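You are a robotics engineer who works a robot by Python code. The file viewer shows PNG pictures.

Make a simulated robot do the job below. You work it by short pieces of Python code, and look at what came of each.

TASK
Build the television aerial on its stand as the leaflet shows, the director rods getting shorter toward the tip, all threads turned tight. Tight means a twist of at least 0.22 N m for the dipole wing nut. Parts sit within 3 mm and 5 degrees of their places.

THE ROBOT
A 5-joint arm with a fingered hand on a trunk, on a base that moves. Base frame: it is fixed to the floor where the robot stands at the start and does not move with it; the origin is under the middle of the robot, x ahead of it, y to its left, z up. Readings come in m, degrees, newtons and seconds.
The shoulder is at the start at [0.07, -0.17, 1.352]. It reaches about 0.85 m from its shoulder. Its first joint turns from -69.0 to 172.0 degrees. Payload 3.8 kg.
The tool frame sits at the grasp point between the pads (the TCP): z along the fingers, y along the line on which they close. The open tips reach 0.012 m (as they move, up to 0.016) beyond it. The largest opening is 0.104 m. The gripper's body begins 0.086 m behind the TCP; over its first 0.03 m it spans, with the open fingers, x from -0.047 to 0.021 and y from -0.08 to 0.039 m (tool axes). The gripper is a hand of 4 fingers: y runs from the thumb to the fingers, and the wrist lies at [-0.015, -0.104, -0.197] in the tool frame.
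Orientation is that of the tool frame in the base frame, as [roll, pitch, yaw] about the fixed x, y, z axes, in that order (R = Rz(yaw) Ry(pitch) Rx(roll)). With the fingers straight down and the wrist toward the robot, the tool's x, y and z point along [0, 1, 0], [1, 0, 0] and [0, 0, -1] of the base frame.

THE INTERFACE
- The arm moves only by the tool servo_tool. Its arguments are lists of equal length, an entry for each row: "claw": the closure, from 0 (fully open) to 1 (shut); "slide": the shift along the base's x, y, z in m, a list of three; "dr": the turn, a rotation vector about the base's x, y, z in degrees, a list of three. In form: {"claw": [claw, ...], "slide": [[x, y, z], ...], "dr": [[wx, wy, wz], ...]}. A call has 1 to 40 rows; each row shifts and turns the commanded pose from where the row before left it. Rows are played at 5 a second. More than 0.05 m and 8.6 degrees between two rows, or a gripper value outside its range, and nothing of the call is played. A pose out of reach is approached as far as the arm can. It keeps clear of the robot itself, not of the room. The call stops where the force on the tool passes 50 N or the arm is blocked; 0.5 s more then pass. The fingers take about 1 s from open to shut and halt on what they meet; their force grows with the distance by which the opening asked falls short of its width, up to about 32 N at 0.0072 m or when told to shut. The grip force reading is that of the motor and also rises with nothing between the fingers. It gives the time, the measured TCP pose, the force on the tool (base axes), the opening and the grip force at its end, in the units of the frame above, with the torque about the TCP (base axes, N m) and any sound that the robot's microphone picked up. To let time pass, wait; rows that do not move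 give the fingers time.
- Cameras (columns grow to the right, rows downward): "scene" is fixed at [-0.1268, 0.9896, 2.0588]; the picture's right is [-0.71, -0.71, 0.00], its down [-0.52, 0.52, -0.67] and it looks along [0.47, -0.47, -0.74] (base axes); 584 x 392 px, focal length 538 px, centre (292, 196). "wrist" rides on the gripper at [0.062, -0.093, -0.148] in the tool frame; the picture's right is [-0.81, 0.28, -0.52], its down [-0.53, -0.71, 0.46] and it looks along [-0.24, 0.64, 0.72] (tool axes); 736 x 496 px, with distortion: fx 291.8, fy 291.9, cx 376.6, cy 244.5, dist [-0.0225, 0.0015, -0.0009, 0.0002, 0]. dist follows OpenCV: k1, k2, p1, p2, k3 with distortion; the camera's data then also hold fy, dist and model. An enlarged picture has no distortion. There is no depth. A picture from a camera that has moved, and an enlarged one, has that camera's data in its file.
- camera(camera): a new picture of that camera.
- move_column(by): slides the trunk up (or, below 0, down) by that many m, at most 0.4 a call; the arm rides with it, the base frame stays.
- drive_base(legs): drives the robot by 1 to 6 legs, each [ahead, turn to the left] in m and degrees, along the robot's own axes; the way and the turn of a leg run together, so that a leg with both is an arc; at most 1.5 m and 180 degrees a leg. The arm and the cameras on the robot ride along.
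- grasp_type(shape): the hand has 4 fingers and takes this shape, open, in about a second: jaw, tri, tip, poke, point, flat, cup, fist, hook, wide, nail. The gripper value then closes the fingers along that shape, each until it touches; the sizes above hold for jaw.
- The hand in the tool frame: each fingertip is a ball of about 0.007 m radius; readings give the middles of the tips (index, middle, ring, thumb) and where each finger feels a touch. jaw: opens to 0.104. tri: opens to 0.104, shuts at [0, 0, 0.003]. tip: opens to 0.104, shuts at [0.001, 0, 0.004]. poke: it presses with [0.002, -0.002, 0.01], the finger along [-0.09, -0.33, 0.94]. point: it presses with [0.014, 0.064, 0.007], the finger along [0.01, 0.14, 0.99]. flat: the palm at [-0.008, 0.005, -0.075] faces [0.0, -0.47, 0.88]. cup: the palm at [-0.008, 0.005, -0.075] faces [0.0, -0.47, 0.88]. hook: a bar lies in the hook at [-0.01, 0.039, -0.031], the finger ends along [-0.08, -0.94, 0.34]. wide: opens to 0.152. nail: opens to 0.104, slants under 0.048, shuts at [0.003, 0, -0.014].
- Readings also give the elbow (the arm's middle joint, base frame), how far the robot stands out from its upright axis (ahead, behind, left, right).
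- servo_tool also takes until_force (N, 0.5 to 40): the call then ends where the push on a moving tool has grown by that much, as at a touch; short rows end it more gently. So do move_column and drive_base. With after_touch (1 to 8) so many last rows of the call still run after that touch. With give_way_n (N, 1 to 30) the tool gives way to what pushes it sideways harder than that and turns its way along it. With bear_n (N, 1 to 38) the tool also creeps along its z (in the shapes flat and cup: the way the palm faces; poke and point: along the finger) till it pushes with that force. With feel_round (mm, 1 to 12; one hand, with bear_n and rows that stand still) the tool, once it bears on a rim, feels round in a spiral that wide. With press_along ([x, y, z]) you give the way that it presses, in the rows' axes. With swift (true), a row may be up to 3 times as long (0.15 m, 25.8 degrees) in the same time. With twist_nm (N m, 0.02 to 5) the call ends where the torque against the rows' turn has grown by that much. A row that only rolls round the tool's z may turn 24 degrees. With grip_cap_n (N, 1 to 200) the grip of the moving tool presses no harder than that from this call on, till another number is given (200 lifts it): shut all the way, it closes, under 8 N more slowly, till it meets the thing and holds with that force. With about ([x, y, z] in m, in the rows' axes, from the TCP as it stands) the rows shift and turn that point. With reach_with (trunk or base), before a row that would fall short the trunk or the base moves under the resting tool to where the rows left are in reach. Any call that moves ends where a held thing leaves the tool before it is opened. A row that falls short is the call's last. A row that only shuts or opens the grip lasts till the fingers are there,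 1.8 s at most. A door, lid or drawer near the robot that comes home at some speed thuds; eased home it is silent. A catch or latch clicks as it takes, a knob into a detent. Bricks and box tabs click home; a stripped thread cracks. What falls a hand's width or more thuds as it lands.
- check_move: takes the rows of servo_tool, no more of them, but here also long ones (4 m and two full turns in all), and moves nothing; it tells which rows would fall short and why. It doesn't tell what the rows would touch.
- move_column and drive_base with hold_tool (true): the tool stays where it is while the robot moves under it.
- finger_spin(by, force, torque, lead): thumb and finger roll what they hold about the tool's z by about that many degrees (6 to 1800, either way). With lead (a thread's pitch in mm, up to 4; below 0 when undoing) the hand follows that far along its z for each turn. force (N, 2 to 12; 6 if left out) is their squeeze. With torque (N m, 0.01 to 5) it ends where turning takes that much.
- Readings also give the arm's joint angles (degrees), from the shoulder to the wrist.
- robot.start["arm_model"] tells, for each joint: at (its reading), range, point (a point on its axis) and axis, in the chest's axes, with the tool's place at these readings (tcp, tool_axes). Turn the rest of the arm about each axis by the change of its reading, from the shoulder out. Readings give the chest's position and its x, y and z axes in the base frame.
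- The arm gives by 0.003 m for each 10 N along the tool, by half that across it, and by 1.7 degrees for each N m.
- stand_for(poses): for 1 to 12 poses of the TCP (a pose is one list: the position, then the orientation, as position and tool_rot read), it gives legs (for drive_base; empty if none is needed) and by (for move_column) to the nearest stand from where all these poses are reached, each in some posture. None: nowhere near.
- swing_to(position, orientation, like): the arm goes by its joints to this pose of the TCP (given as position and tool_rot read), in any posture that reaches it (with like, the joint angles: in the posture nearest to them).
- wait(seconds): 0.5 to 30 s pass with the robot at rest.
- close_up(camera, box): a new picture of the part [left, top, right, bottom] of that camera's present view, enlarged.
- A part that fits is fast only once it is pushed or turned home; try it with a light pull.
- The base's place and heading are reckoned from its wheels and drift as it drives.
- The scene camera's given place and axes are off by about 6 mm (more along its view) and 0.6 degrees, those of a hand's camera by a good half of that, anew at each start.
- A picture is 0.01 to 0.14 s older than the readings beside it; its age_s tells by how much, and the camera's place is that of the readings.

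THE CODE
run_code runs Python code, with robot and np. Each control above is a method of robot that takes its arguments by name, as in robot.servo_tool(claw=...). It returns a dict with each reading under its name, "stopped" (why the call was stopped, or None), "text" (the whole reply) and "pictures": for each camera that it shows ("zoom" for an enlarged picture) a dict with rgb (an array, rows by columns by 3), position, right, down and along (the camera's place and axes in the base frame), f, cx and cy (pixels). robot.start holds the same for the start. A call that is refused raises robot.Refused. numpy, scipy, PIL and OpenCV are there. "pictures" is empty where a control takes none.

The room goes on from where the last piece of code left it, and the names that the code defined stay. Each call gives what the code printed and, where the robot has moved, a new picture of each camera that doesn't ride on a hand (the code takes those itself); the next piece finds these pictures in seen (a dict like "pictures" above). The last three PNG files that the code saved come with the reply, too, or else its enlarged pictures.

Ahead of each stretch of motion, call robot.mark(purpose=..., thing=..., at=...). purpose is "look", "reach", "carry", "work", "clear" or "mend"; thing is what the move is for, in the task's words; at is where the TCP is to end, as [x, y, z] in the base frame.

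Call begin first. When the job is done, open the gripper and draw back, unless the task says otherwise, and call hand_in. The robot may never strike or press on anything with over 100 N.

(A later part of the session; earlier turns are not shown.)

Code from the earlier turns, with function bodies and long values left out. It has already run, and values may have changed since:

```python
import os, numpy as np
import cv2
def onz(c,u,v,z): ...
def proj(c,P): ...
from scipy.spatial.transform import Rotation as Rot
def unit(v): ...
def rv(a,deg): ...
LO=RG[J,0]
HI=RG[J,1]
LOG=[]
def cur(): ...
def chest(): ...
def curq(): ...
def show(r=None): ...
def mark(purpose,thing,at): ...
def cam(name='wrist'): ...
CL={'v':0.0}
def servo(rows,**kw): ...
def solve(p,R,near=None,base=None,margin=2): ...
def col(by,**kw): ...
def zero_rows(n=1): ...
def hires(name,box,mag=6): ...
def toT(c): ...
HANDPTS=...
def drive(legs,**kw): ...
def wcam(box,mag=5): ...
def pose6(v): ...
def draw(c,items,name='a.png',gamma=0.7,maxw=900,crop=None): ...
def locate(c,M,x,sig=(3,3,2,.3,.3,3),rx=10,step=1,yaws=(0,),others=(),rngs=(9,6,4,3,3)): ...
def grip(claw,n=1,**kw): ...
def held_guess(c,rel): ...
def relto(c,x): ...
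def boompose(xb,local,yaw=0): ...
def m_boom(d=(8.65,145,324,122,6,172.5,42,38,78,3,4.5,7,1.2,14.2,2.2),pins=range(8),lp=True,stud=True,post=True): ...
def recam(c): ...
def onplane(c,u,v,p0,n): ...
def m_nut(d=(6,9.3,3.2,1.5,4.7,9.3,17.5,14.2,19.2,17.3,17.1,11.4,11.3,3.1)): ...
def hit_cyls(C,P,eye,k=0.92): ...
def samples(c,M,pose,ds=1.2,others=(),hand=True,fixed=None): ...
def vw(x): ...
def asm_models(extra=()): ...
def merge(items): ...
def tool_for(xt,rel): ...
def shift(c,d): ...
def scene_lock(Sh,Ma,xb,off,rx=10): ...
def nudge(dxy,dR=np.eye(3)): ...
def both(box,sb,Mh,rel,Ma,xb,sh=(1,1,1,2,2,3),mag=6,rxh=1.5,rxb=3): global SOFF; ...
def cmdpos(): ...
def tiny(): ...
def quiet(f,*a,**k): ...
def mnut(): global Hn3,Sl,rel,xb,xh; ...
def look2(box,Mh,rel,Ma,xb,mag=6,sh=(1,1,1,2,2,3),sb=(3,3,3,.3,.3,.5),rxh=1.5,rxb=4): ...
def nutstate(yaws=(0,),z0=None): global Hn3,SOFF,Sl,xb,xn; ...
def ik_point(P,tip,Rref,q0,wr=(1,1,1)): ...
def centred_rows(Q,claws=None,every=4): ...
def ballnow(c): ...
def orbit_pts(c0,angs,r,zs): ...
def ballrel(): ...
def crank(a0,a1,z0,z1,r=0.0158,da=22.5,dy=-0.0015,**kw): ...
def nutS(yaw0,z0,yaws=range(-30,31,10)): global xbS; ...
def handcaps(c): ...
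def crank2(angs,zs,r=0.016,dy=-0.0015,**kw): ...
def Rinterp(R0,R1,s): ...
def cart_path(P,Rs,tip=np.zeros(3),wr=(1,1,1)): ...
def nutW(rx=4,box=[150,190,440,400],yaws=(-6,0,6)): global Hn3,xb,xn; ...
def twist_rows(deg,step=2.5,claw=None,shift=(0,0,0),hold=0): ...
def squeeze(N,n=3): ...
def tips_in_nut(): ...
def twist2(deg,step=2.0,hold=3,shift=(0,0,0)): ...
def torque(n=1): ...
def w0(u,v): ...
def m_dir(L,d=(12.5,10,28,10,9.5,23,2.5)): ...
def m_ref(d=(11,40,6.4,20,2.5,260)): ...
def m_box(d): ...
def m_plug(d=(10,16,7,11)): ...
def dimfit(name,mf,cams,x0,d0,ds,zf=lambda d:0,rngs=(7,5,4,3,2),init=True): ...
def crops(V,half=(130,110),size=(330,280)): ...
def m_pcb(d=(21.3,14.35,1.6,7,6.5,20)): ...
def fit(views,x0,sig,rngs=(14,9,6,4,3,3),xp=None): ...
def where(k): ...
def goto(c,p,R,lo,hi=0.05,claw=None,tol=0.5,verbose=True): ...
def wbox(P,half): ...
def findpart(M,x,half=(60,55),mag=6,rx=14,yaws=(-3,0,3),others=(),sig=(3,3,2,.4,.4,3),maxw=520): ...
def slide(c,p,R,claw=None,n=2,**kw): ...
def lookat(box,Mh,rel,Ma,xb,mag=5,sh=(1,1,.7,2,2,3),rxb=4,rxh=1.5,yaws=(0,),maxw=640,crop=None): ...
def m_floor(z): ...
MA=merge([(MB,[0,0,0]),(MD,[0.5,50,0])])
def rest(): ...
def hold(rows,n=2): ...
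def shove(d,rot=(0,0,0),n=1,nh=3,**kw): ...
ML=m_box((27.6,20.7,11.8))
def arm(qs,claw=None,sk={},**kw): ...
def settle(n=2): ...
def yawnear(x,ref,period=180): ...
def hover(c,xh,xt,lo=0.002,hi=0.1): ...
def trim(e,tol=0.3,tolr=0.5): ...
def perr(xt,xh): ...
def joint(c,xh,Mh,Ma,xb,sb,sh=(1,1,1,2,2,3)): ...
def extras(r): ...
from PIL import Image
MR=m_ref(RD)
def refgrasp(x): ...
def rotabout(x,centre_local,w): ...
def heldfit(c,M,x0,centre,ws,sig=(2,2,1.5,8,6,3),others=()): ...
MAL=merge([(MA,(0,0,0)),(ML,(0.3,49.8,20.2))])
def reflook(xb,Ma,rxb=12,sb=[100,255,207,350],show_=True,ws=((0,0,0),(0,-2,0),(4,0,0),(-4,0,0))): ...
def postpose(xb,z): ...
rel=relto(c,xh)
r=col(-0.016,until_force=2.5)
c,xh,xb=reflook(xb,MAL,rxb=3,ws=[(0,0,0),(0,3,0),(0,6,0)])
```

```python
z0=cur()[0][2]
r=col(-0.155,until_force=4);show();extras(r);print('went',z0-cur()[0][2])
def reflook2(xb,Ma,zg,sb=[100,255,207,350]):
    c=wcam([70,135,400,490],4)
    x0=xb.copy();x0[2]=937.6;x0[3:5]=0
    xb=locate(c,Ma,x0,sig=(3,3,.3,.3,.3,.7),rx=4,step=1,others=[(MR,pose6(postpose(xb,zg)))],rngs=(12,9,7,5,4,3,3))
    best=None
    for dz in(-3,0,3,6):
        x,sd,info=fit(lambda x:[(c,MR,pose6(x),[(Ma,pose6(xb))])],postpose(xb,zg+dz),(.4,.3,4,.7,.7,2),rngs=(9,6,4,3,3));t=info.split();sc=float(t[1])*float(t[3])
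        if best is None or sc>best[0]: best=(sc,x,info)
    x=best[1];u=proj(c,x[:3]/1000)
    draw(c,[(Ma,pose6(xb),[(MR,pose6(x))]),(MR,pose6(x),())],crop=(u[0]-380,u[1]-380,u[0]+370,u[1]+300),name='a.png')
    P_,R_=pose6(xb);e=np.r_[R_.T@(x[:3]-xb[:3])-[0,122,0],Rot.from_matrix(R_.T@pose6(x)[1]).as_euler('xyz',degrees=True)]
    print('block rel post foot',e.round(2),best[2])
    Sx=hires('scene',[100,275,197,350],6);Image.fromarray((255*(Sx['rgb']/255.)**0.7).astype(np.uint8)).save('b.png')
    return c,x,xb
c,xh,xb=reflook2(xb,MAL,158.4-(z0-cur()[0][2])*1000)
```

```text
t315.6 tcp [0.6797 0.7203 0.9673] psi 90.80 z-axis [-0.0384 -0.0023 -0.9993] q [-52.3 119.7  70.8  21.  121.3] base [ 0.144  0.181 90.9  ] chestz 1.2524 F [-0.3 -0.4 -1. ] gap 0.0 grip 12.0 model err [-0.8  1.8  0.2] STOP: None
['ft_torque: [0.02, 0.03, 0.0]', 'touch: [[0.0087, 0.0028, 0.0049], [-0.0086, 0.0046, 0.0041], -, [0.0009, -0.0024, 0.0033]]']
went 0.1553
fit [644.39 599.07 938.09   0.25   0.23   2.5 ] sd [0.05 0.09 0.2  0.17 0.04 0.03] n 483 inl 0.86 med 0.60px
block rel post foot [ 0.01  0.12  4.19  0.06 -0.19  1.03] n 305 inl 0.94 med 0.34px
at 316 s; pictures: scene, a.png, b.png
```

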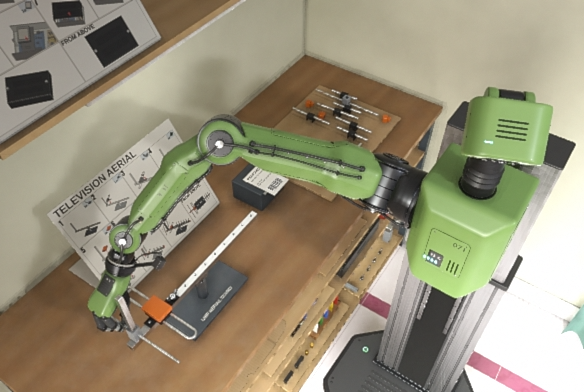

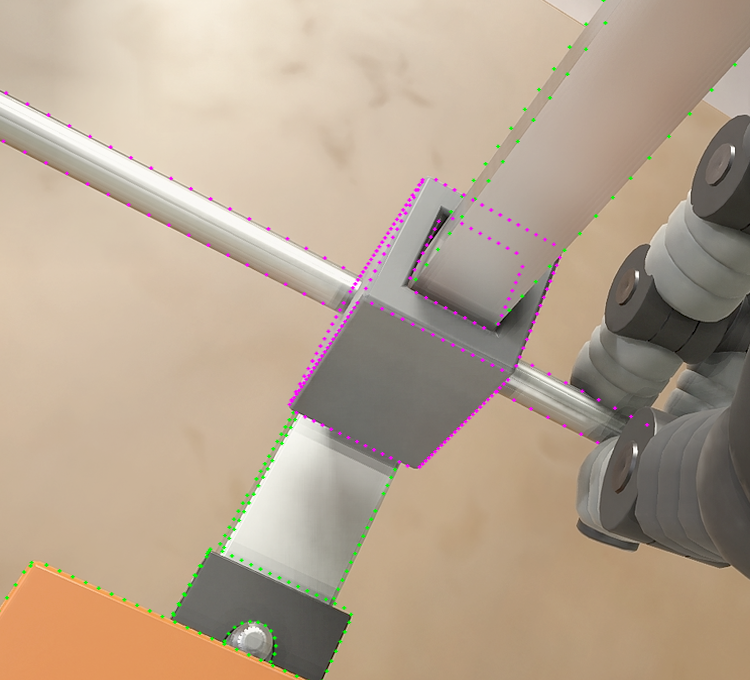

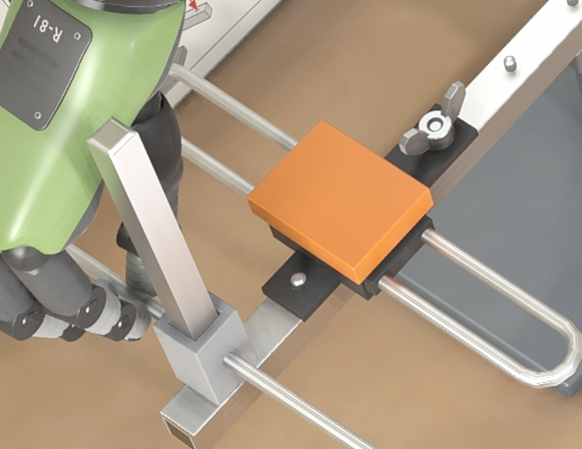

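```python
r=col(-0.007,until_force=3);show();extras(r)
c,xh,xb=reflook2(xb,MAL,0)
```

```text
t316.8 tcp [0.68   0.7212 0.9614] psi 90.80 z-axis [-0.0384 -0.0023 -0.9993] q [-52.3 119.7  70.9  20.9 121.3] base [ 0.144  0.181 90.9  ] chestz 1.2471 F [1.2 0.3 0.4] gap 0.0 grip 11.3 model err [-1.7 -0.7  0.5] STOP: None
['ft_torque: [-0.04, 0.0, 0.03]', 'touch: [[0.0092, 0.0025, 0.0038], [-0.0076, 0.0042, 0.004], -, [0.0016, -0.0029, 0.0042]]']
fit [644.76 598.56 937.64  -0.23   0.18   2.43] sd [0.04 0.09 0.19 0.16 0.05 0.03] n 502 inl 0.84 med 0.43px
block rel post foot [-0.09  0.19 -0.93  0.31  0.58  1.57] n 287 inl 0.98 med 0.41px
at 317 s; pictures: scene, a.png, b.png
```

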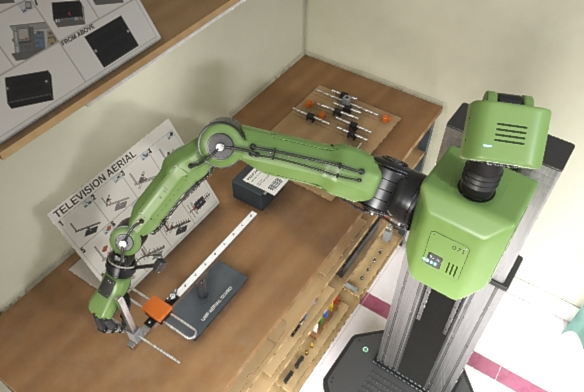

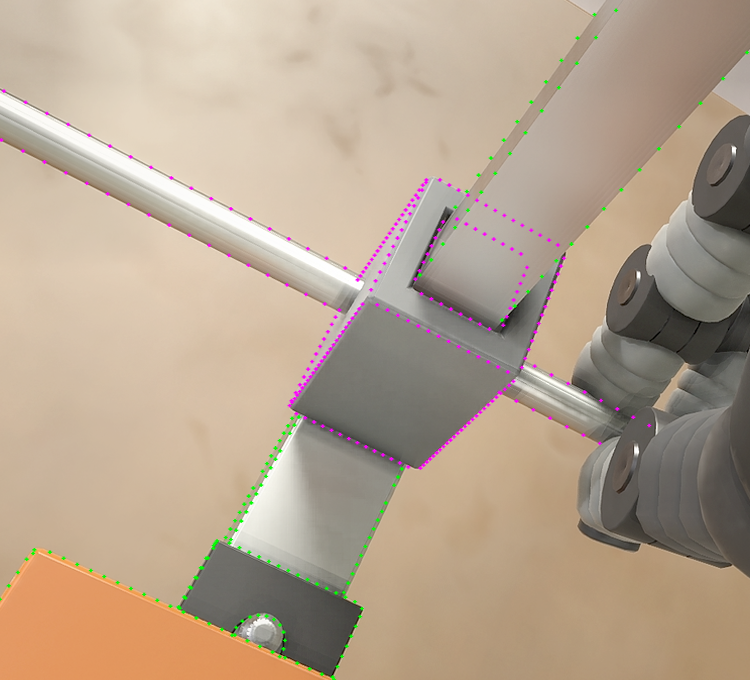

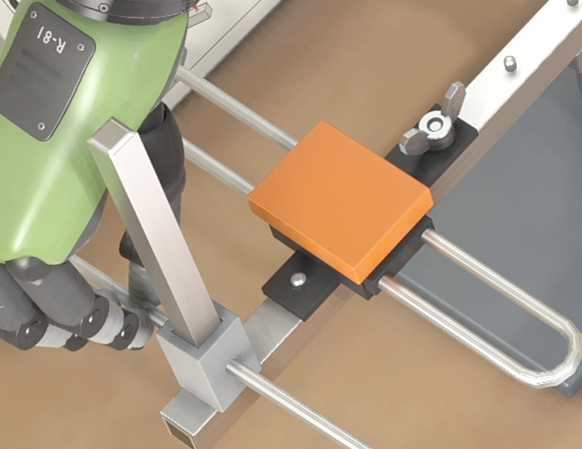

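```python
r=col(-0.005);show();extras(r)
c,xh,xb=reflook2(xb,MAL,0)
```

```text
t317.6 tcp [0.679  0.7215 0.9545] psi 90.81 z-axis [-0.0401 -0.0041 -0.9992] q [-52.3 119.6  71.   20.9 121.3] base [ 0.144  0.181 90.9  ] chestz 1.2422 F [-0.  -0.1 -1.3] gap 0.0 grip 11.6 model err [0.  0.4 1.7] STOP: None
['ft_torque: [0.01, 0.0, 0.0]']
fit [645.71 597.85 938.13   0.07   0.33   2.77] sd [0.04 0.07 0.18 0.13 0.05 0.03] n 505 inl 0.87 med 0.55px
block rel post foot [ 0.38  0.07  7.63 -0.54  0.19  0.71] n 206 inl 0.67 med 0.95px
at 318 s; pictures: scene, a.png, b.png
```

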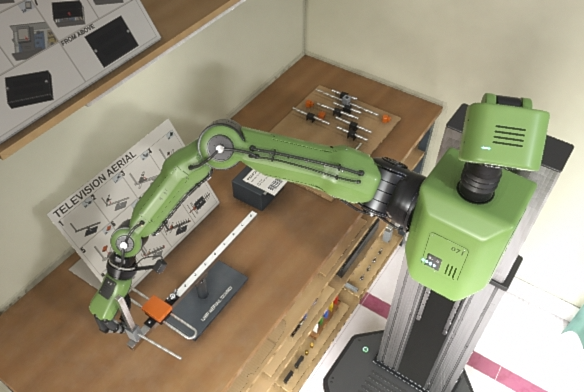

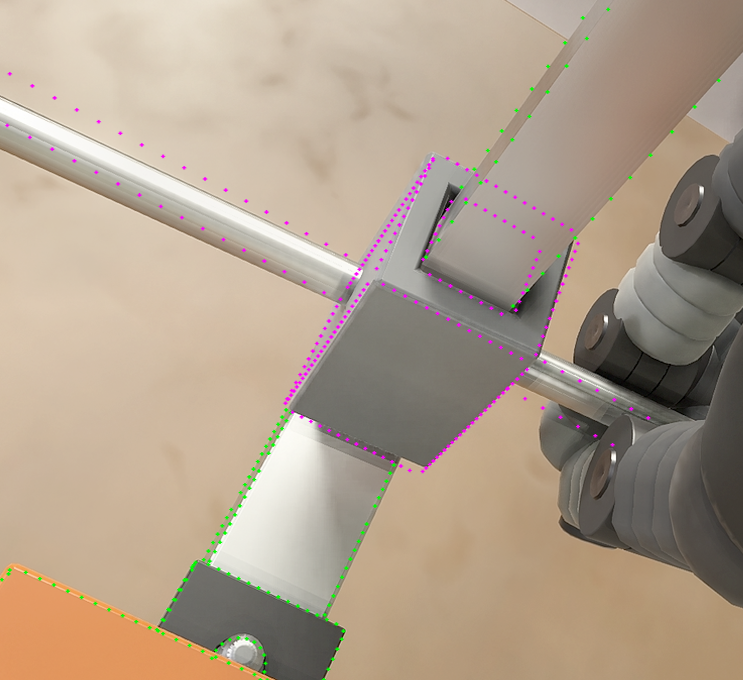

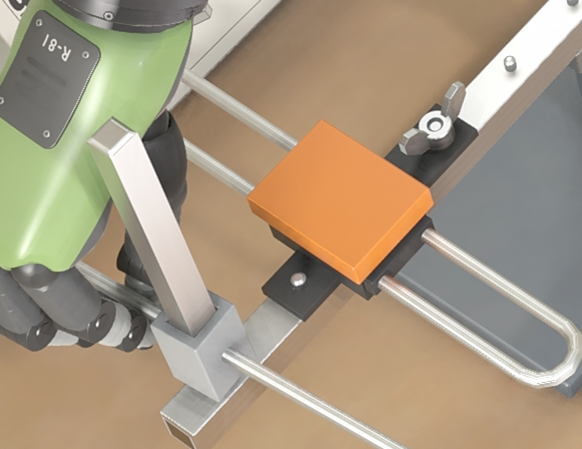

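```python
mark('mend','first reflector',[0.679,0.7215,0.972])
rows=zero_rows(4);rows['claw']=[0.97,0.94,0.90,0.86];r=servo(rows);extras(r)
col(0.024);show()
c,xh,xb=reflook2(xb,MAL,0)
print(relto(c,xh)[0])
```

```text
['mean force: [0.09, -0.07, 0.06]', 'ft_torque: [0.02, -0.01, -0.02]', "joints allow a turn about the tool's z of: [0.0, 0.0]"]
t320.4 tcp [0.6801 0.7214 0.9779] psi 90.91 z-axis [-0.0418 -0.0059 -0.9991] q [-52.3 119.7  70.9  21.  121.3] base [ 0.144  0.181 90.9  ] chestz 1.2649 F [-0.2  0.4  0.6] gap 0.014 grip 0.2 model err [-1.7 -0.2  1.3] STOP: None
fit [645.67 598.78 938.13   0.37   0.27   2.52] sd [0.05 0.1  0.21 0.18 0.04 0.03] n 546 inl 0.81 med 0.66px
block rel post foot [ 0.75  0.3  -1.66 -0.45 -0.07 -0.28] n 283 inl 0.94 med 0.30px
[ 0.0379 -0.0006  0.0433]
at 320 s; pictures: scene, a.png, b.png
```

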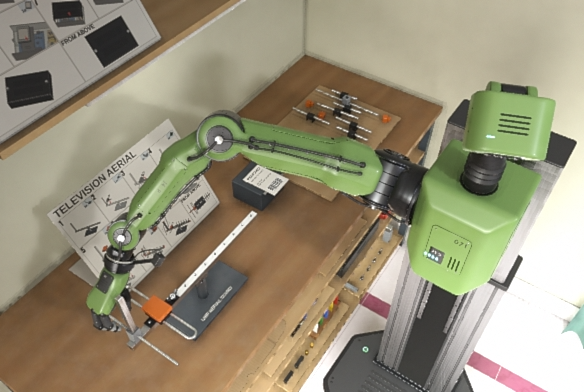

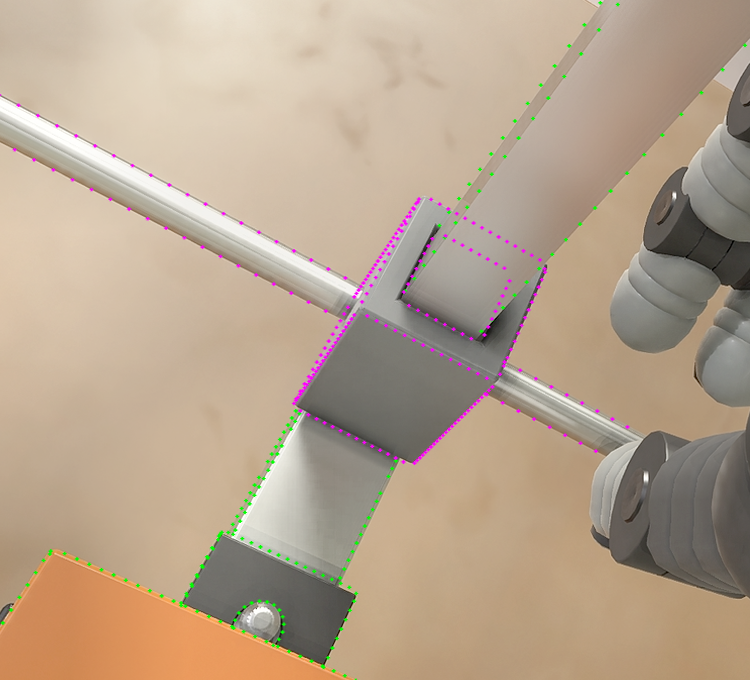

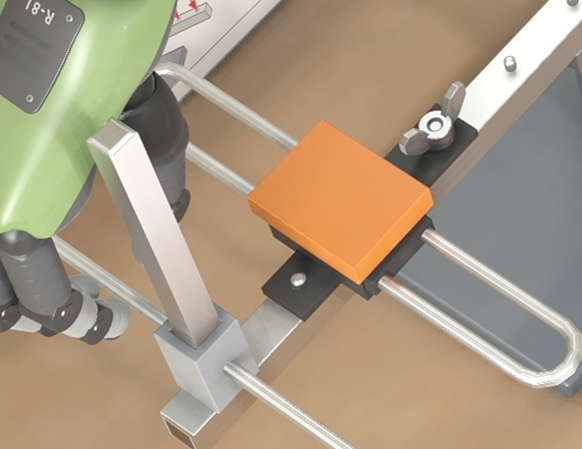

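```python
mark('work','first reflector',[0.68,0.7215,0.966])
grip(1.0,grip_cap_n=25);print(LOG[-1]['fingertips'])
r=col(-0.015,until_force=6);show();extras(r)
Sx=hires('scene',[100,275,197,350],6);Image.fromarray((255*(Sx['rgb']/255.)**0.7).astype(np.uint8)).save('b.png')
c=wcam([250,215,400,350],5);Image.fromarray(c['rgb']).save('a.png')
```

```text
[[0.0086, 0.0024, 0.0035], [-0.0072, 0.0039, 0.0035], [-0.0248, -0.0064, -0.0571], [-0.0004, -0.0028, 0.0021]]
t323.0 tcp [0.6811 0.7221 0.9697] psi 90.91 z-axis [-0.0366 -0.0058 -0.9993] q [-52.3 119.8  70.6  21.2 121.4] base [ 0.144  0.181 90.9  ] chestz 1.2545 F [ 0.3 -1.   0.5] gap 0.0 grip 25.1 model err [-1.1  0.7  0.9] STOP: the force on the tool changed by as much as was asked; the commanded pose is now the measured one
['ft_torque: [0.03, -0.05, 0.0]']
at 324 s; pictures: scene, b.png, a.png
```

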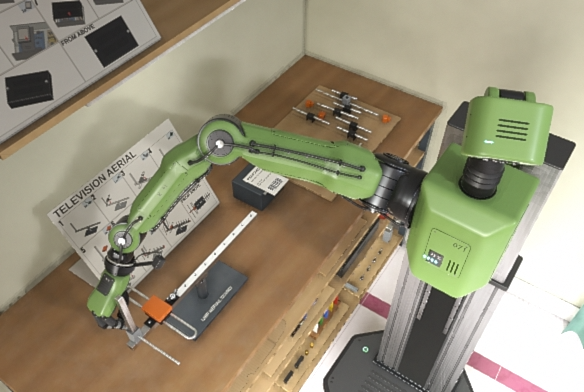

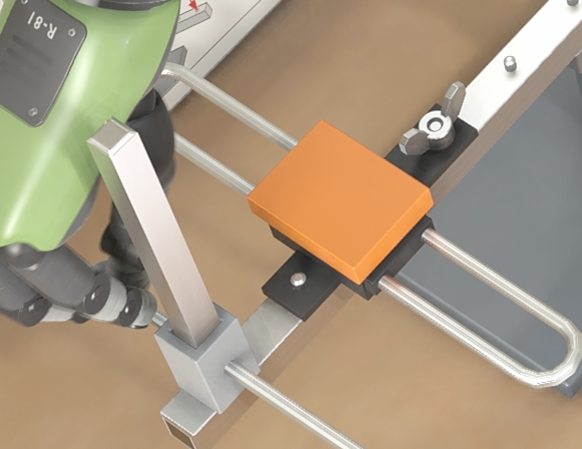

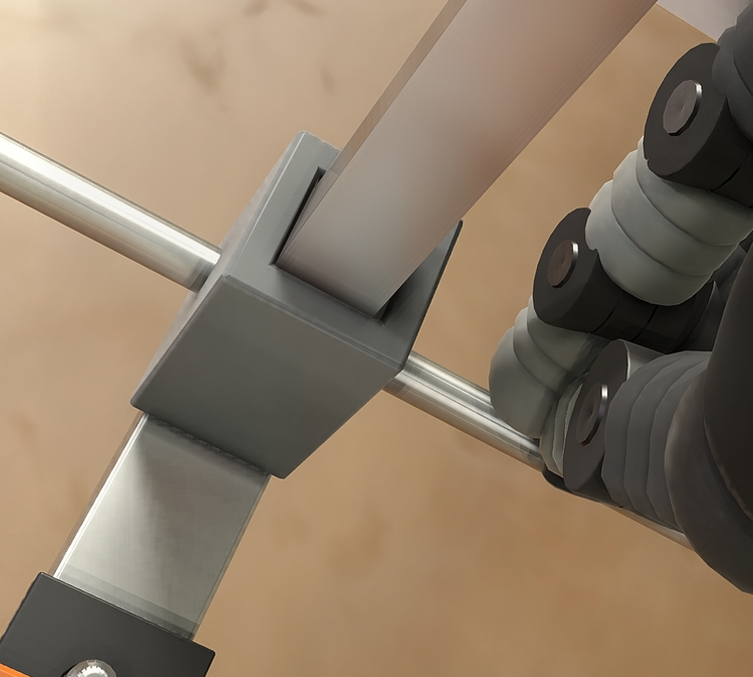

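```python
r=col(-0.004);show();extras(r)
Sx=hires('scene',[100,275,197,350],6);Image.fromarray((255*(Sx['rgb']/255.)**0.7).astype(np.uint8)).save('b.png')
c=wcam([250,215,400,350],5);Image.fromarray(c['rgb']).save('a.png')
```

```text
t326.8 tcp [0.6808 0.7226 0.9687] psi 90.80 z-axis [-0.0366 -0.0005 -0.9993] q [-52.2 119.9  70.3  21.4 121.5] base [ 0.144  0.18  90.9  ] chestz 1.2501 F [-0.3 -3.3  8.7] gap 0.0 grip 25.0 model err [ 0.7 -0.2  1.1] STOP: None
['ft_torque: [-0.03, -0.09, -0.06]']
at 327 s; pictures: scene, b.png, a.png
```

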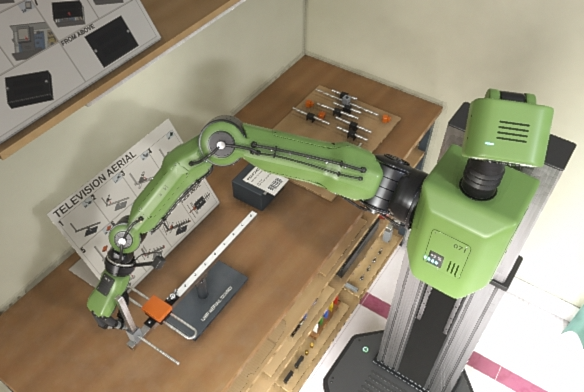

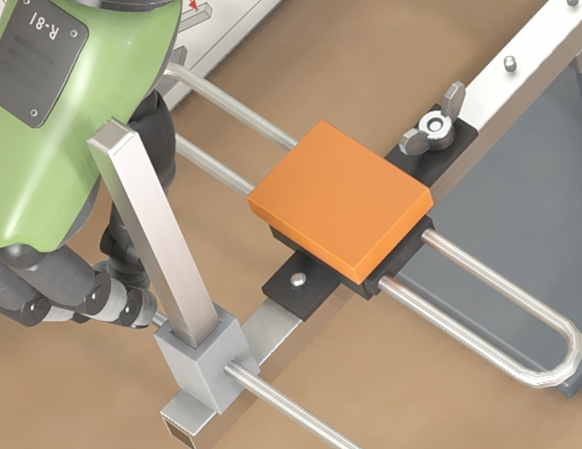

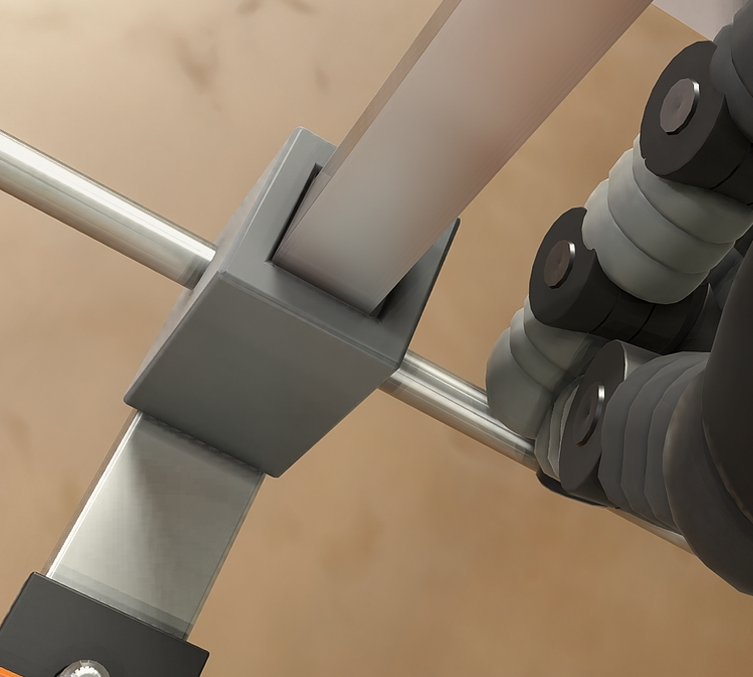

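```python
SB=[105,315,200,375]
A1_=hires('scene',SB,6)
r=col(-0.003);show();extras(r)
A2_=hires('scene',SB,6)
mark('clear','first reflector',[0.68,0.722,1.14])
r=col(1.47-chest()[0][2]);show();extras(r)
A3_=hires('scene',SB,6)
g=lambda c:cv2.cvtColor(c['rgb'],cv2.COLOR_RGB2GRAY)
Image.fromarray(np.dstack([g(A2_),g(A3_),g(A1_)])).resize((1140,720),Image.BICUBIC).save('a.png')
```

```text
t327.8 tcp [0.6804 0.7239 0.9681] psi 90.90 z-axis [-0.0349 -0.0005 -0.9994] q [-52.2 120.   70.   21.6 121.6] base [ 0.144  0.181 90.9  ] chestz 1.2473 F [ 0.6 -1.1 11. ] gap 0.0 grip 5.0 model err [-0.2 -0.3  0.6] STOP: None
['ft_torque: [-0.05, -0.03, -0.03]']
t330.9 tcp [0.6815 0.7217 1.1844] psi 90.81 z-axis [-0.0418 -0.0041 -0.9991] q [-52.2 119.6  70.6  21.4 121.3] base [ 0.144  0.181 90.9  ] chestz 1.4687 F [-0.3  0.2 -0.1] gap 0.0 grip 25.2 model err [-0.7 -0.6  0.1] STOP: None
['ft_torque: [0.04, 0.03, -0.01]']
at 331 s; pictures: scene, a.png
```

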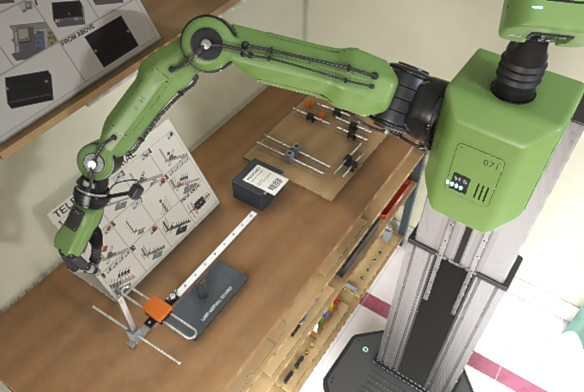

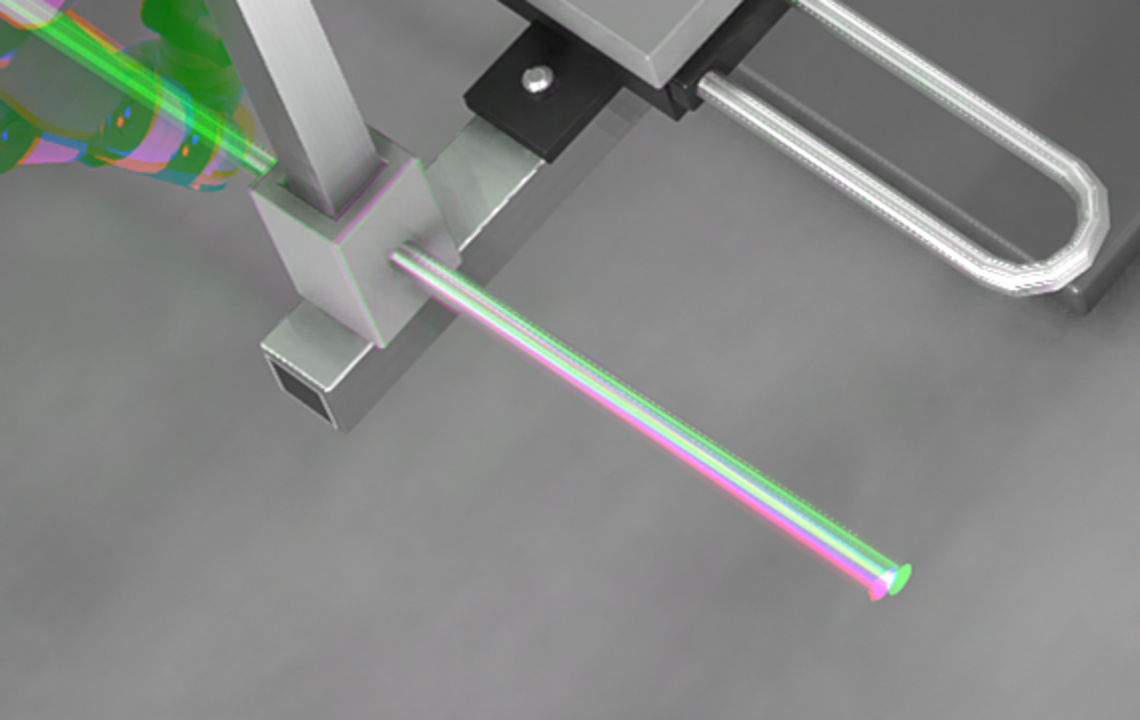

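```python
def reach_ref(k,others,yb,label):
    x=where(k);x[:2]+=OFFXY;pp,Rp=refgrasp(x);mark('reach',label,pp)
    drive([(yb-chest()[0][1],0)])
    z,q,E=solve(pp,Rp,near=curq())[0];print('hover z',chest()[0][2]-z+pp[2]);assert chest()[0][2]-z+pp[2]>0.915
    arm([q],claw=0.86)
    col(0.905-cur()[0][2]);show()
    oth=[(MR,pose6(where(k2)+np.r_[OFFXY,0,0,0,0])) for k2 in others]
    x0=x.copy();c,x=findpart(MR,x,half=(90,80),mag=5,others=oth,sig=(3,3,.3,.2,.2,3),maxw=700);print('off map',(x-x0)[:2].round(1))
    return c,x,oth
OFFXY=np.array([0.,5.])
c,x,oth=reach_ref('R2',['R3'],-0.14,'second reflector')
```

```text
hover z 0.963476665540036
fell short at [-52.7  74.2  48.2  42.1  74. ] - finishing by joints
t343.6 tcp [ 0.8109 -0.0178  0.9051] psi 92.20 z-axis [ 0.0036 -0.0016 -1.    ] q [-53.   64.2  43.   47.1  63.8] base [ 0.153 -0.137 91.9  ] chestz 1.4105 F [0.4 0.5 0.5] gap 0.0048 grip 0.1 model err [ 0.7  0.2 -1.1] STOP: None
fit [761.31 -20.21 829.35   0.14   0.08   2.35] sd [0.06 0.17 0.26 0.17 0.12 0.09] n 319 inl 0.89 med 0.44px
off map [-8.6 -0.2]
at 344 s; pictures: scene, a.png
```

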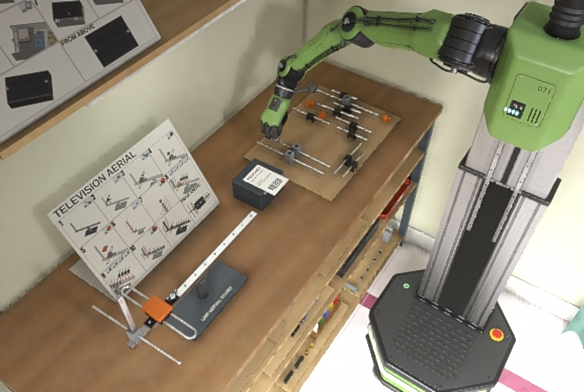

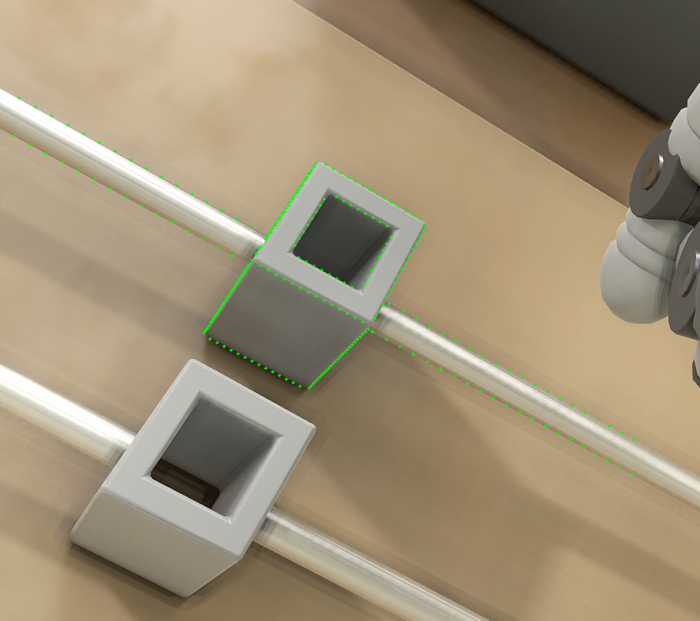

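```python
def pick_ref(c,x,oth,claw=None):
    global rel
    pp,Rp=refgrasp(x)
    h=goto(c,pp,Rp,lo=0.03,hi=0.06,claw=claw);assert LOG[-1]['finger_gap']>0.009
    col(-h);settle();show()
    c,x=findpart(MR,x,half=(110,90),mag=5,rx=3,others=oth,sig=(3,3,.5,.3,.3,3),maxw=600)
    rel=relto(c,x);e=rel[0]*1000-[40,0,23.6];print('rel err',e.round(1))
    assert abs(e[1])<2.5 and abs(e[2])<1.6 and abs(e[0])<3
    r=grip(1.0,grip_cap_n=12);extras(r)
    assert sum(t is not None for t in LOG[-1].get('touch',[]))>=3
    return c,x
def lift_ref(label,k):
    global rel
    mark('carry',label,tool_for(boompose(xb,(0,122,40*k)),rel)[0])
    r=col(1.45-chest()[0][2]);show();extras(r)
    c=wcam([60,130,440,400],3)
    xh=heldfit(c,MR,held_guess(c,rel),(40,0,20),[(0,0,0),(0,-3,0),(0,-3,3),(0,-6,0),(0,-6,3)]);draw(c,[(MR,pose6(xh),())],maxw=900,name='b.png');rel=relto(c,xh)
    return c,xh
print(CL)
c,x=pick_ref(c,x,oth,claw=0.86)
c,xh=lift_ref('second reflector',1)
```

```text
{'v': 0.86}
goto d [ -9.7  -0.4 -52.3] rot [-0.01  0.16  0.14] dz -8.7 pre 0.0 resid 0.00 q [-53.  63.  45.  45.  63.] every row is in reach
Traceback (most recent call last):
  File "code163", line 20, in <module>
    c,x=pick_ref(c,x,oth,claw=0.86)
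        ~~~~~~~~^^^^^^^^^^^^^^^^^^^
  File "code163", line 4, in pick_ref
    h=goto(c,pp,Rp,lo=0.03,hi=0.06,claw=claw);assert LOG[-1]['finger_gap']>0.009
                                                     ^^^^^^^^^^^^^^^^^^^^^^^^^^^
AssertionError
at 347 s; pictures: scene
```

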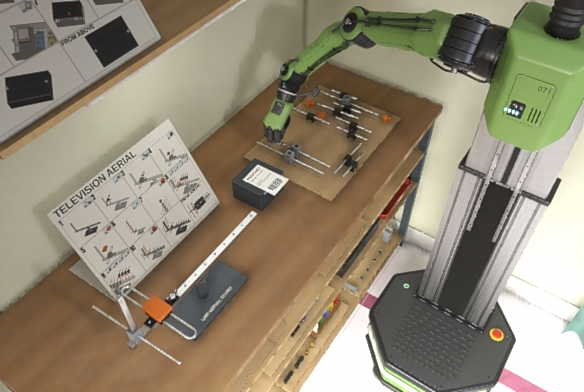

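```python
show();print(LOG[-1]['fingertips']);print([ (l['finger_gap'],l['gripper_force']) for l in LOG[-6:]])
w=wcam([250,200,450,380],4);Image.fromarray(w['rgb']).save('a.png')
```

```text
t346.9 tcp [ 0.8004 -0.0172  0.8953] psi 92.70 z-axis [ 0.0053 -0.0015 -1.    ] q [-53.1  63.3  45.1  45.1  62.4] base [ 0.153 -0.137 91.9  ] chestz 1.4104 F [ 0.6  1.  -0.2] gap 0.0063 grip 0.1 model err [ 1.5 -0.6 -1.1] STOP: None
[[0.0073, 0.0024, 0.0007], [-0.0107, -0.004, -0.0045], [-0.0257, -0.0072, -0.0558], [0.0005, 0.0085, -0.005]]
[(0.0, 25.2), (0.0, 24.6), (0.0049, 0.0), (0.0048, 0.1), (0.0048, 0.1), (0.0063, 0.1)]
at 349 s; pictures: a.png
```

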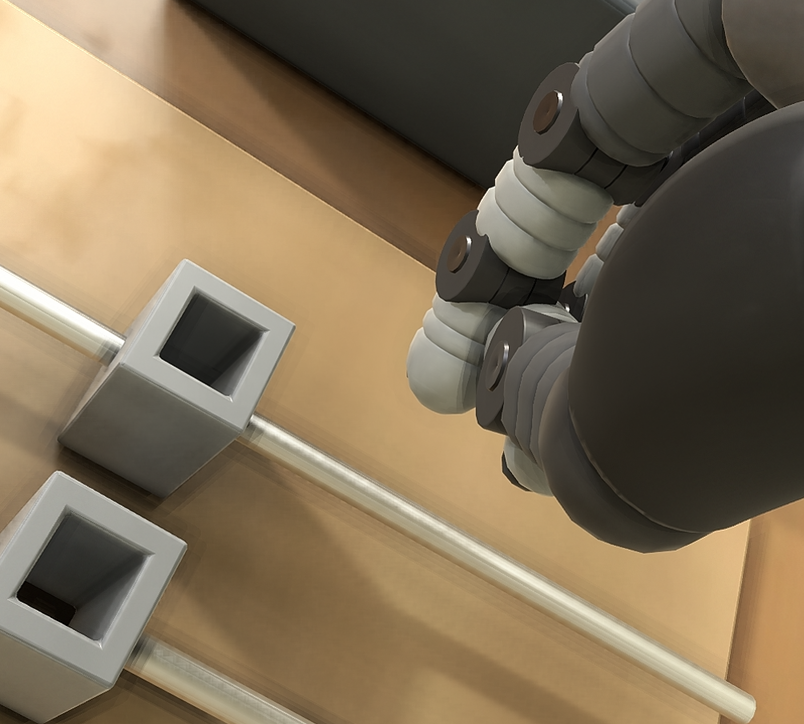

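```python
mark('mend','second reflector',cur()[0])
grip(0.55);show();print(LOG[-1]['fingertips'])
```

```text
t350.4 tcp [ 0.8004 -0.017   0.8953] psi 92.60 z-axis [ 0.0034  0.0019 -1.    ] q [-53.1  63.3  45.1  45.2  62.5] base [ 0.153 -0.137 91.9  ] chestz 1.4104 F [-0.1 -0.1 -0.5] gap 0.0467 grip 0.1 model err [ 1.2 -0.6 -1. ] STOP: None
[[0.0097, 0.0305, 0.0039], [-0.0091, 0.0293, 0.0038], [-0.0257, -0.0072, -0.0558], [0.0003, -0.0312, 0.0024]]
at 350 s; pictures: scene
```

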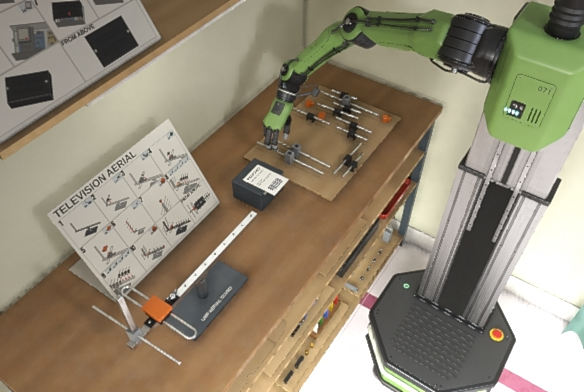

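```python
def pick_ref(c,x,oth,claw=None,go=True):
    global rel
    pp,Rp=refgrasp(x)
    h=goto(c,pp,Rp,lo=0.03,hi=0.06,claw=claw) if go else c['tool'][0][2]-pp[2]
    t=np.array(LOG[-1]['fingertips']);assert t[3,1]<-0.012 and min(t[0,1],t[1,1])>0.0115,t
    col(-h);settle();show()
    c,x=findpart(MR,x,half=(110,90),mag=5,rx=3,others=oth,sig=(3,3,.5,.3,.3,3),maxw=600)
    rel=relto(c,x);e=rel[0]*1000-[40,0,23.6];print('rel err',e.round(1))
    assert abs(e[1])<2.5 and abs(e[2])<1.6 and abs(e[0])<3
    r=grip(1.0,grip_cap_n=12);extras(r)
    assert sum(t is not None for t in LOG[-1].get('touch',[]))>=3
    return c,x
mark('reach','second reflector',refgrasp(x)[0])
grip(0.85,2)
c,x=findpart(MR,x,half=(90,80),mag=5,rx=3,others=oth,sig=(3,3,.3,.2,.2,3),maxw=600)
e=(refgrasp(x)[0]-c['tool'][0])*1000;print(e.round(1))
c,x=pick_ref(c,x,oth,go=np.abs(e[:2]).max()>1.8)
c,xh=lift_ref('second reflector',1)
```

```text
fit [761.3  -18.53 829.04   0.3    0.02   2.27] sd [0.07 0.15 0.26 0.14 0.12 0.11] n 298 inl 0.97 med 0.44px
[  0.7  -1.2 -42.2]
t353.4 tcp [ 0.8008 -0.0192  0.8545] psi 92.60 z-axis [ 0.0052  0.002  -1.    ] q [-53.   63.1  45.2  45.   62.4] base [ 0.153 -0.137 91.9  ] chestz 1.3711 F [0.6 0.3 0.6] gap 0.0161 grip 0.0 model err [-1.   1.4 -0.8] STOP: None
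fit [762.15 -18.84 828.32   0.47   0.01   2.26] sd [0.07 0.18 0.27 0.16 0.12 0.11] n 295 inl 0.96 med 0.39px
rel err [-1.2 -0.5  0.9]
['mean force: [-0.03, 0.04, 0.19]', 'ft_torque: [0.02, 0.02, 0.0]', 'touch: [[0.0094, 0.0022, 0.0039], [-0.0083, 0.0019, 0.0051], -, [-0.0004, -0.0037, 0.0043]]', "joints allow a turn about the tool's z of: [0.0, 0.0]"]
t355.8 tcp [ 0.802  -0.0174  0.8997] psi 93.00 z-axis [-0.0105 -0.0005 -0.9999] q [-53.6  64.   44.6  46.6  63.4] base [ 0.153 -0.137 91.9  ] chestz 1.4125 F [1.  0.9 0.3] gap 0.0 grip 8.6 model err [ 0.5 -0.5  1.6] STOP: the held thing left the tool; the commanded pose is now the measured one
['ft_torque: [-0.01, -0.01, -0.01]']
held [766.86 -18.31 874.23   1.35  -4.82   5.76] [0.2  0.59 0.94 0.81 0.43 0.66] n 95 inl 0.72 med 0.94px
at 356 s; pictures: scene, a.png, b.png
```

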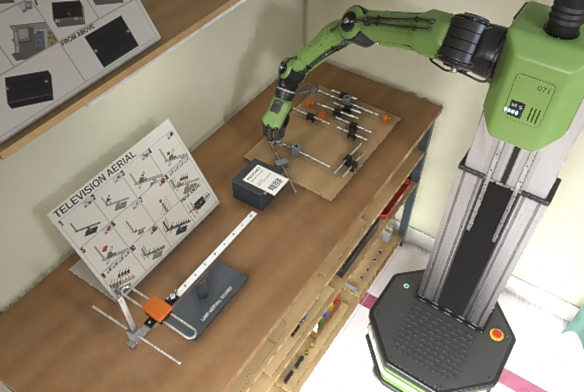

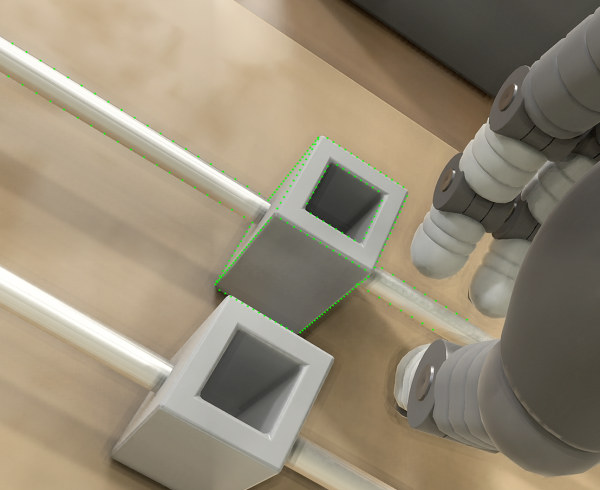

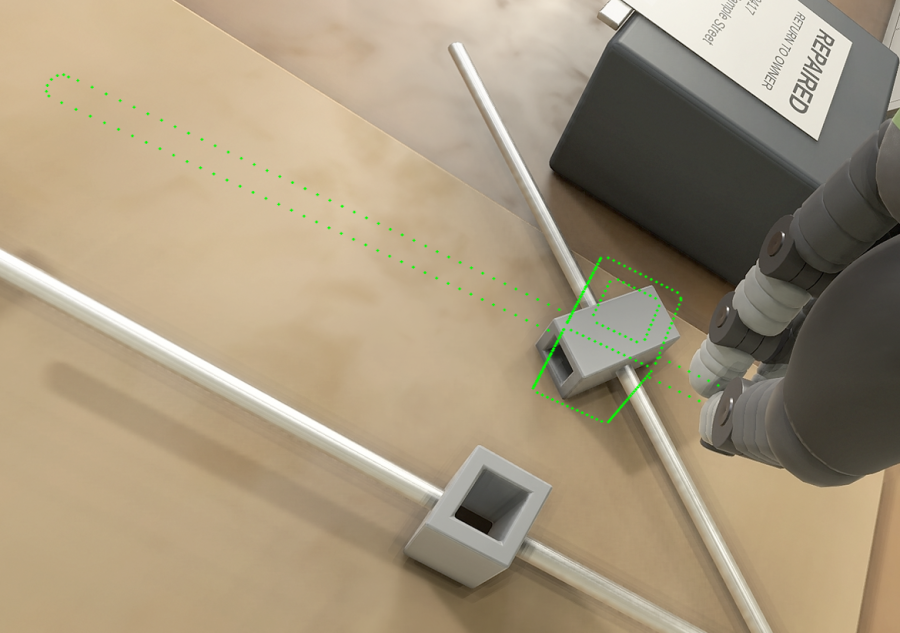

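```python
print(LOG[-1]['fingertips'])
w=cam();Image.fromarray(w['rgb']).save('b.png')
c=wcam([60,130,460,496],3)
x3=locate(c,MR,where('R3')+np.r_[-8,5,0,0,0,0],sig=(3,3,.3,.2,.2,3),rx=10)
cw=toT(cam())
def lying(cx,cy,yaw):  # centre of block, rod heading; the block's axis (local +z) points to rod heading-90
    R=rv([0,0,1],yaw)@rv([1,0,0],90);P_=np.array([cx,cy,829.5+10.9])-R@[0,0,19.8];return P_/1000,R
p1=onz(c,456*1140/900*c['rgb'].shape[1]/1140,48*c['rgb'].shape[1]/900,0.84)
print(c['rgb'].shape)
draw(c,[(MR,pose6(x3),())],maxw=1200)
```

```text
[[0.009, 0.0051, 0.0039], [-0.0093, 0.0039, 0.0036], [-0.0257, -0.0066, -0.0556], [0.0005, -0.0048, 0.0027]]
fit [764.24 -58.4  829.46  -0.03  -0.03   2.01] sd [0.09 0.13 0.27 0.16 0.15 0.09] n 325 inl 0.78 med 1.00px
(1122, 1232, 3)
at 356 s; pictures: b.png, a.png
```

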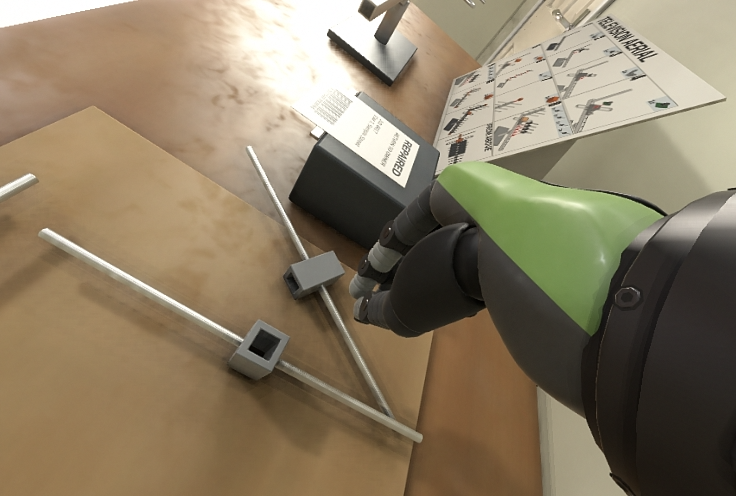

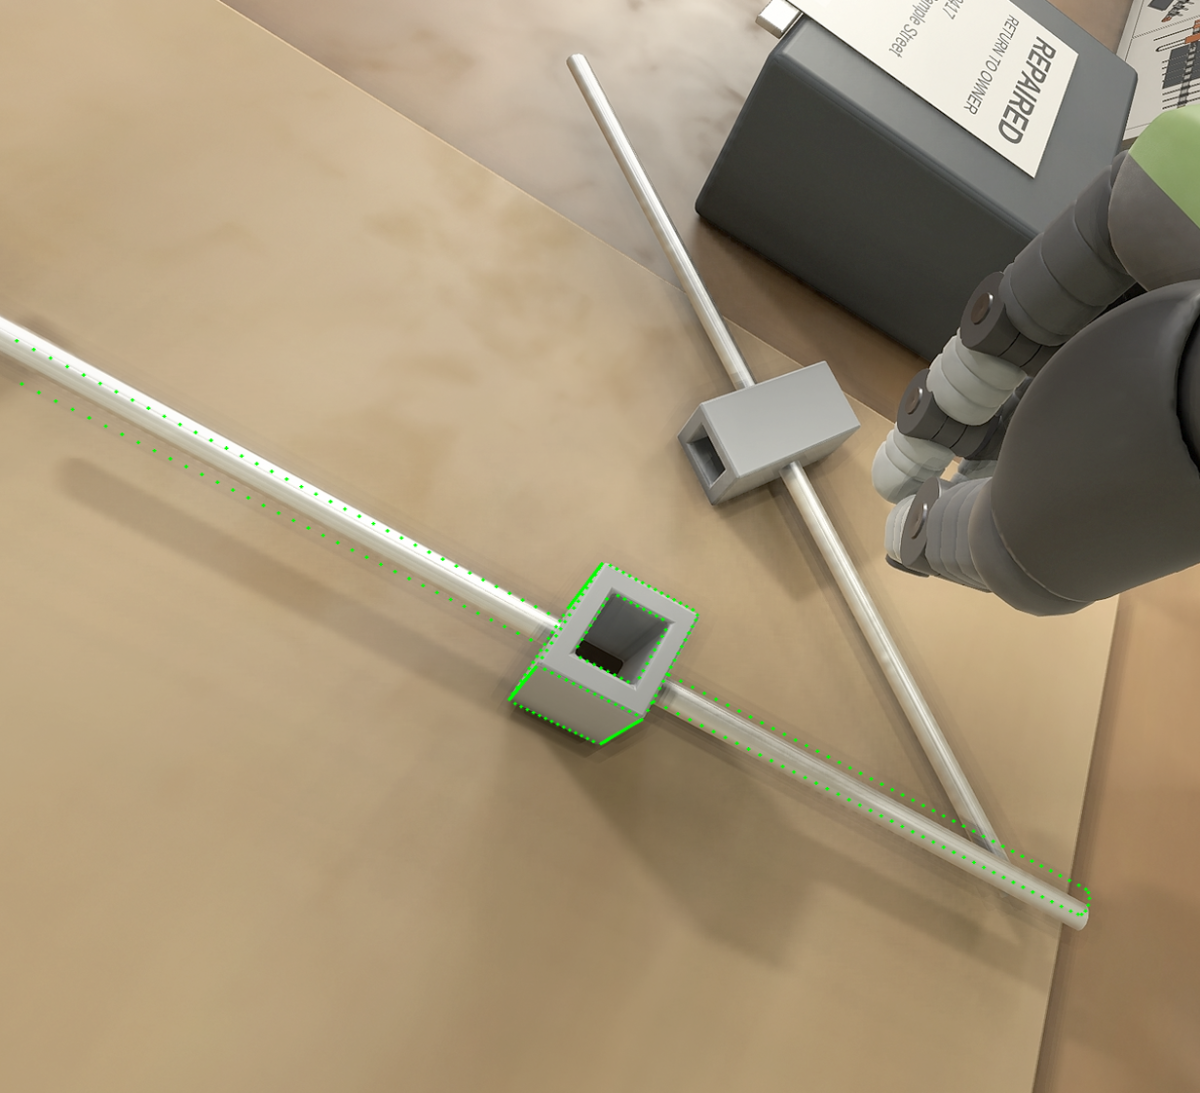

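```python
x3=locate(c,MR,x3,sig=(3,3,.3,.2,.2,3),rx=2,yaws=(-4,-3,-2,-1))
s=1232/1200
pa=onz(c,575*s,60*s,0.8404);pb=onz(c,1000*s,860*s,0.8404);yaw=np.degrees(np.arctan2(pb[1]-pa[1],pb[0]-pa[0]));cen=pa+unit(pb-pa)*0.13;print(pa,pb,yaw,cen)
y2,sd,info=fit(lambda y:[(c,MR,lying(*y),[(MR,pose6(x3))])],[cen[0]*1000,cen[1]*1000,yaw],(4,4,3));print(y2,sd,info)
draw(c,[(MR,pose6(x3),()),(MR,lying(*y2),())],maxw=700)
print(LO,HI,HANDPTS)
```

```text
fit [764.26 -58.47 829.52  -0.02  -0.06   0.76] sd [0.08 0.11 0.27 0.15 0.15 0.05] n 394 inl 0.89 med 0.34px
[0.6611 0.0861 0.8404] [ 0.8747 -0.0523  0.8404] -32.94009949305973 [0.7702 0.0154 0.8404]
[770.455   14.5309 -33.1609] [0.0839 0.1109 0.0638] n 396 inl 0.87 med 0.60px
[ -66.  -23.    2. -115. -172.] [170. 147. 144. 115. 172.] [[ 0.     0.045  0.011]
 [ 0.    -0.045  0.011]
 [ 0.024  0.06  -0.06 ]
 [-0.047  0.06  -0.06 ]
 [ 0.02  -0.07  -0.06 ]
 [ 0.075 -0.093 -0.135]]
at 356 s; pictures: a.png
```

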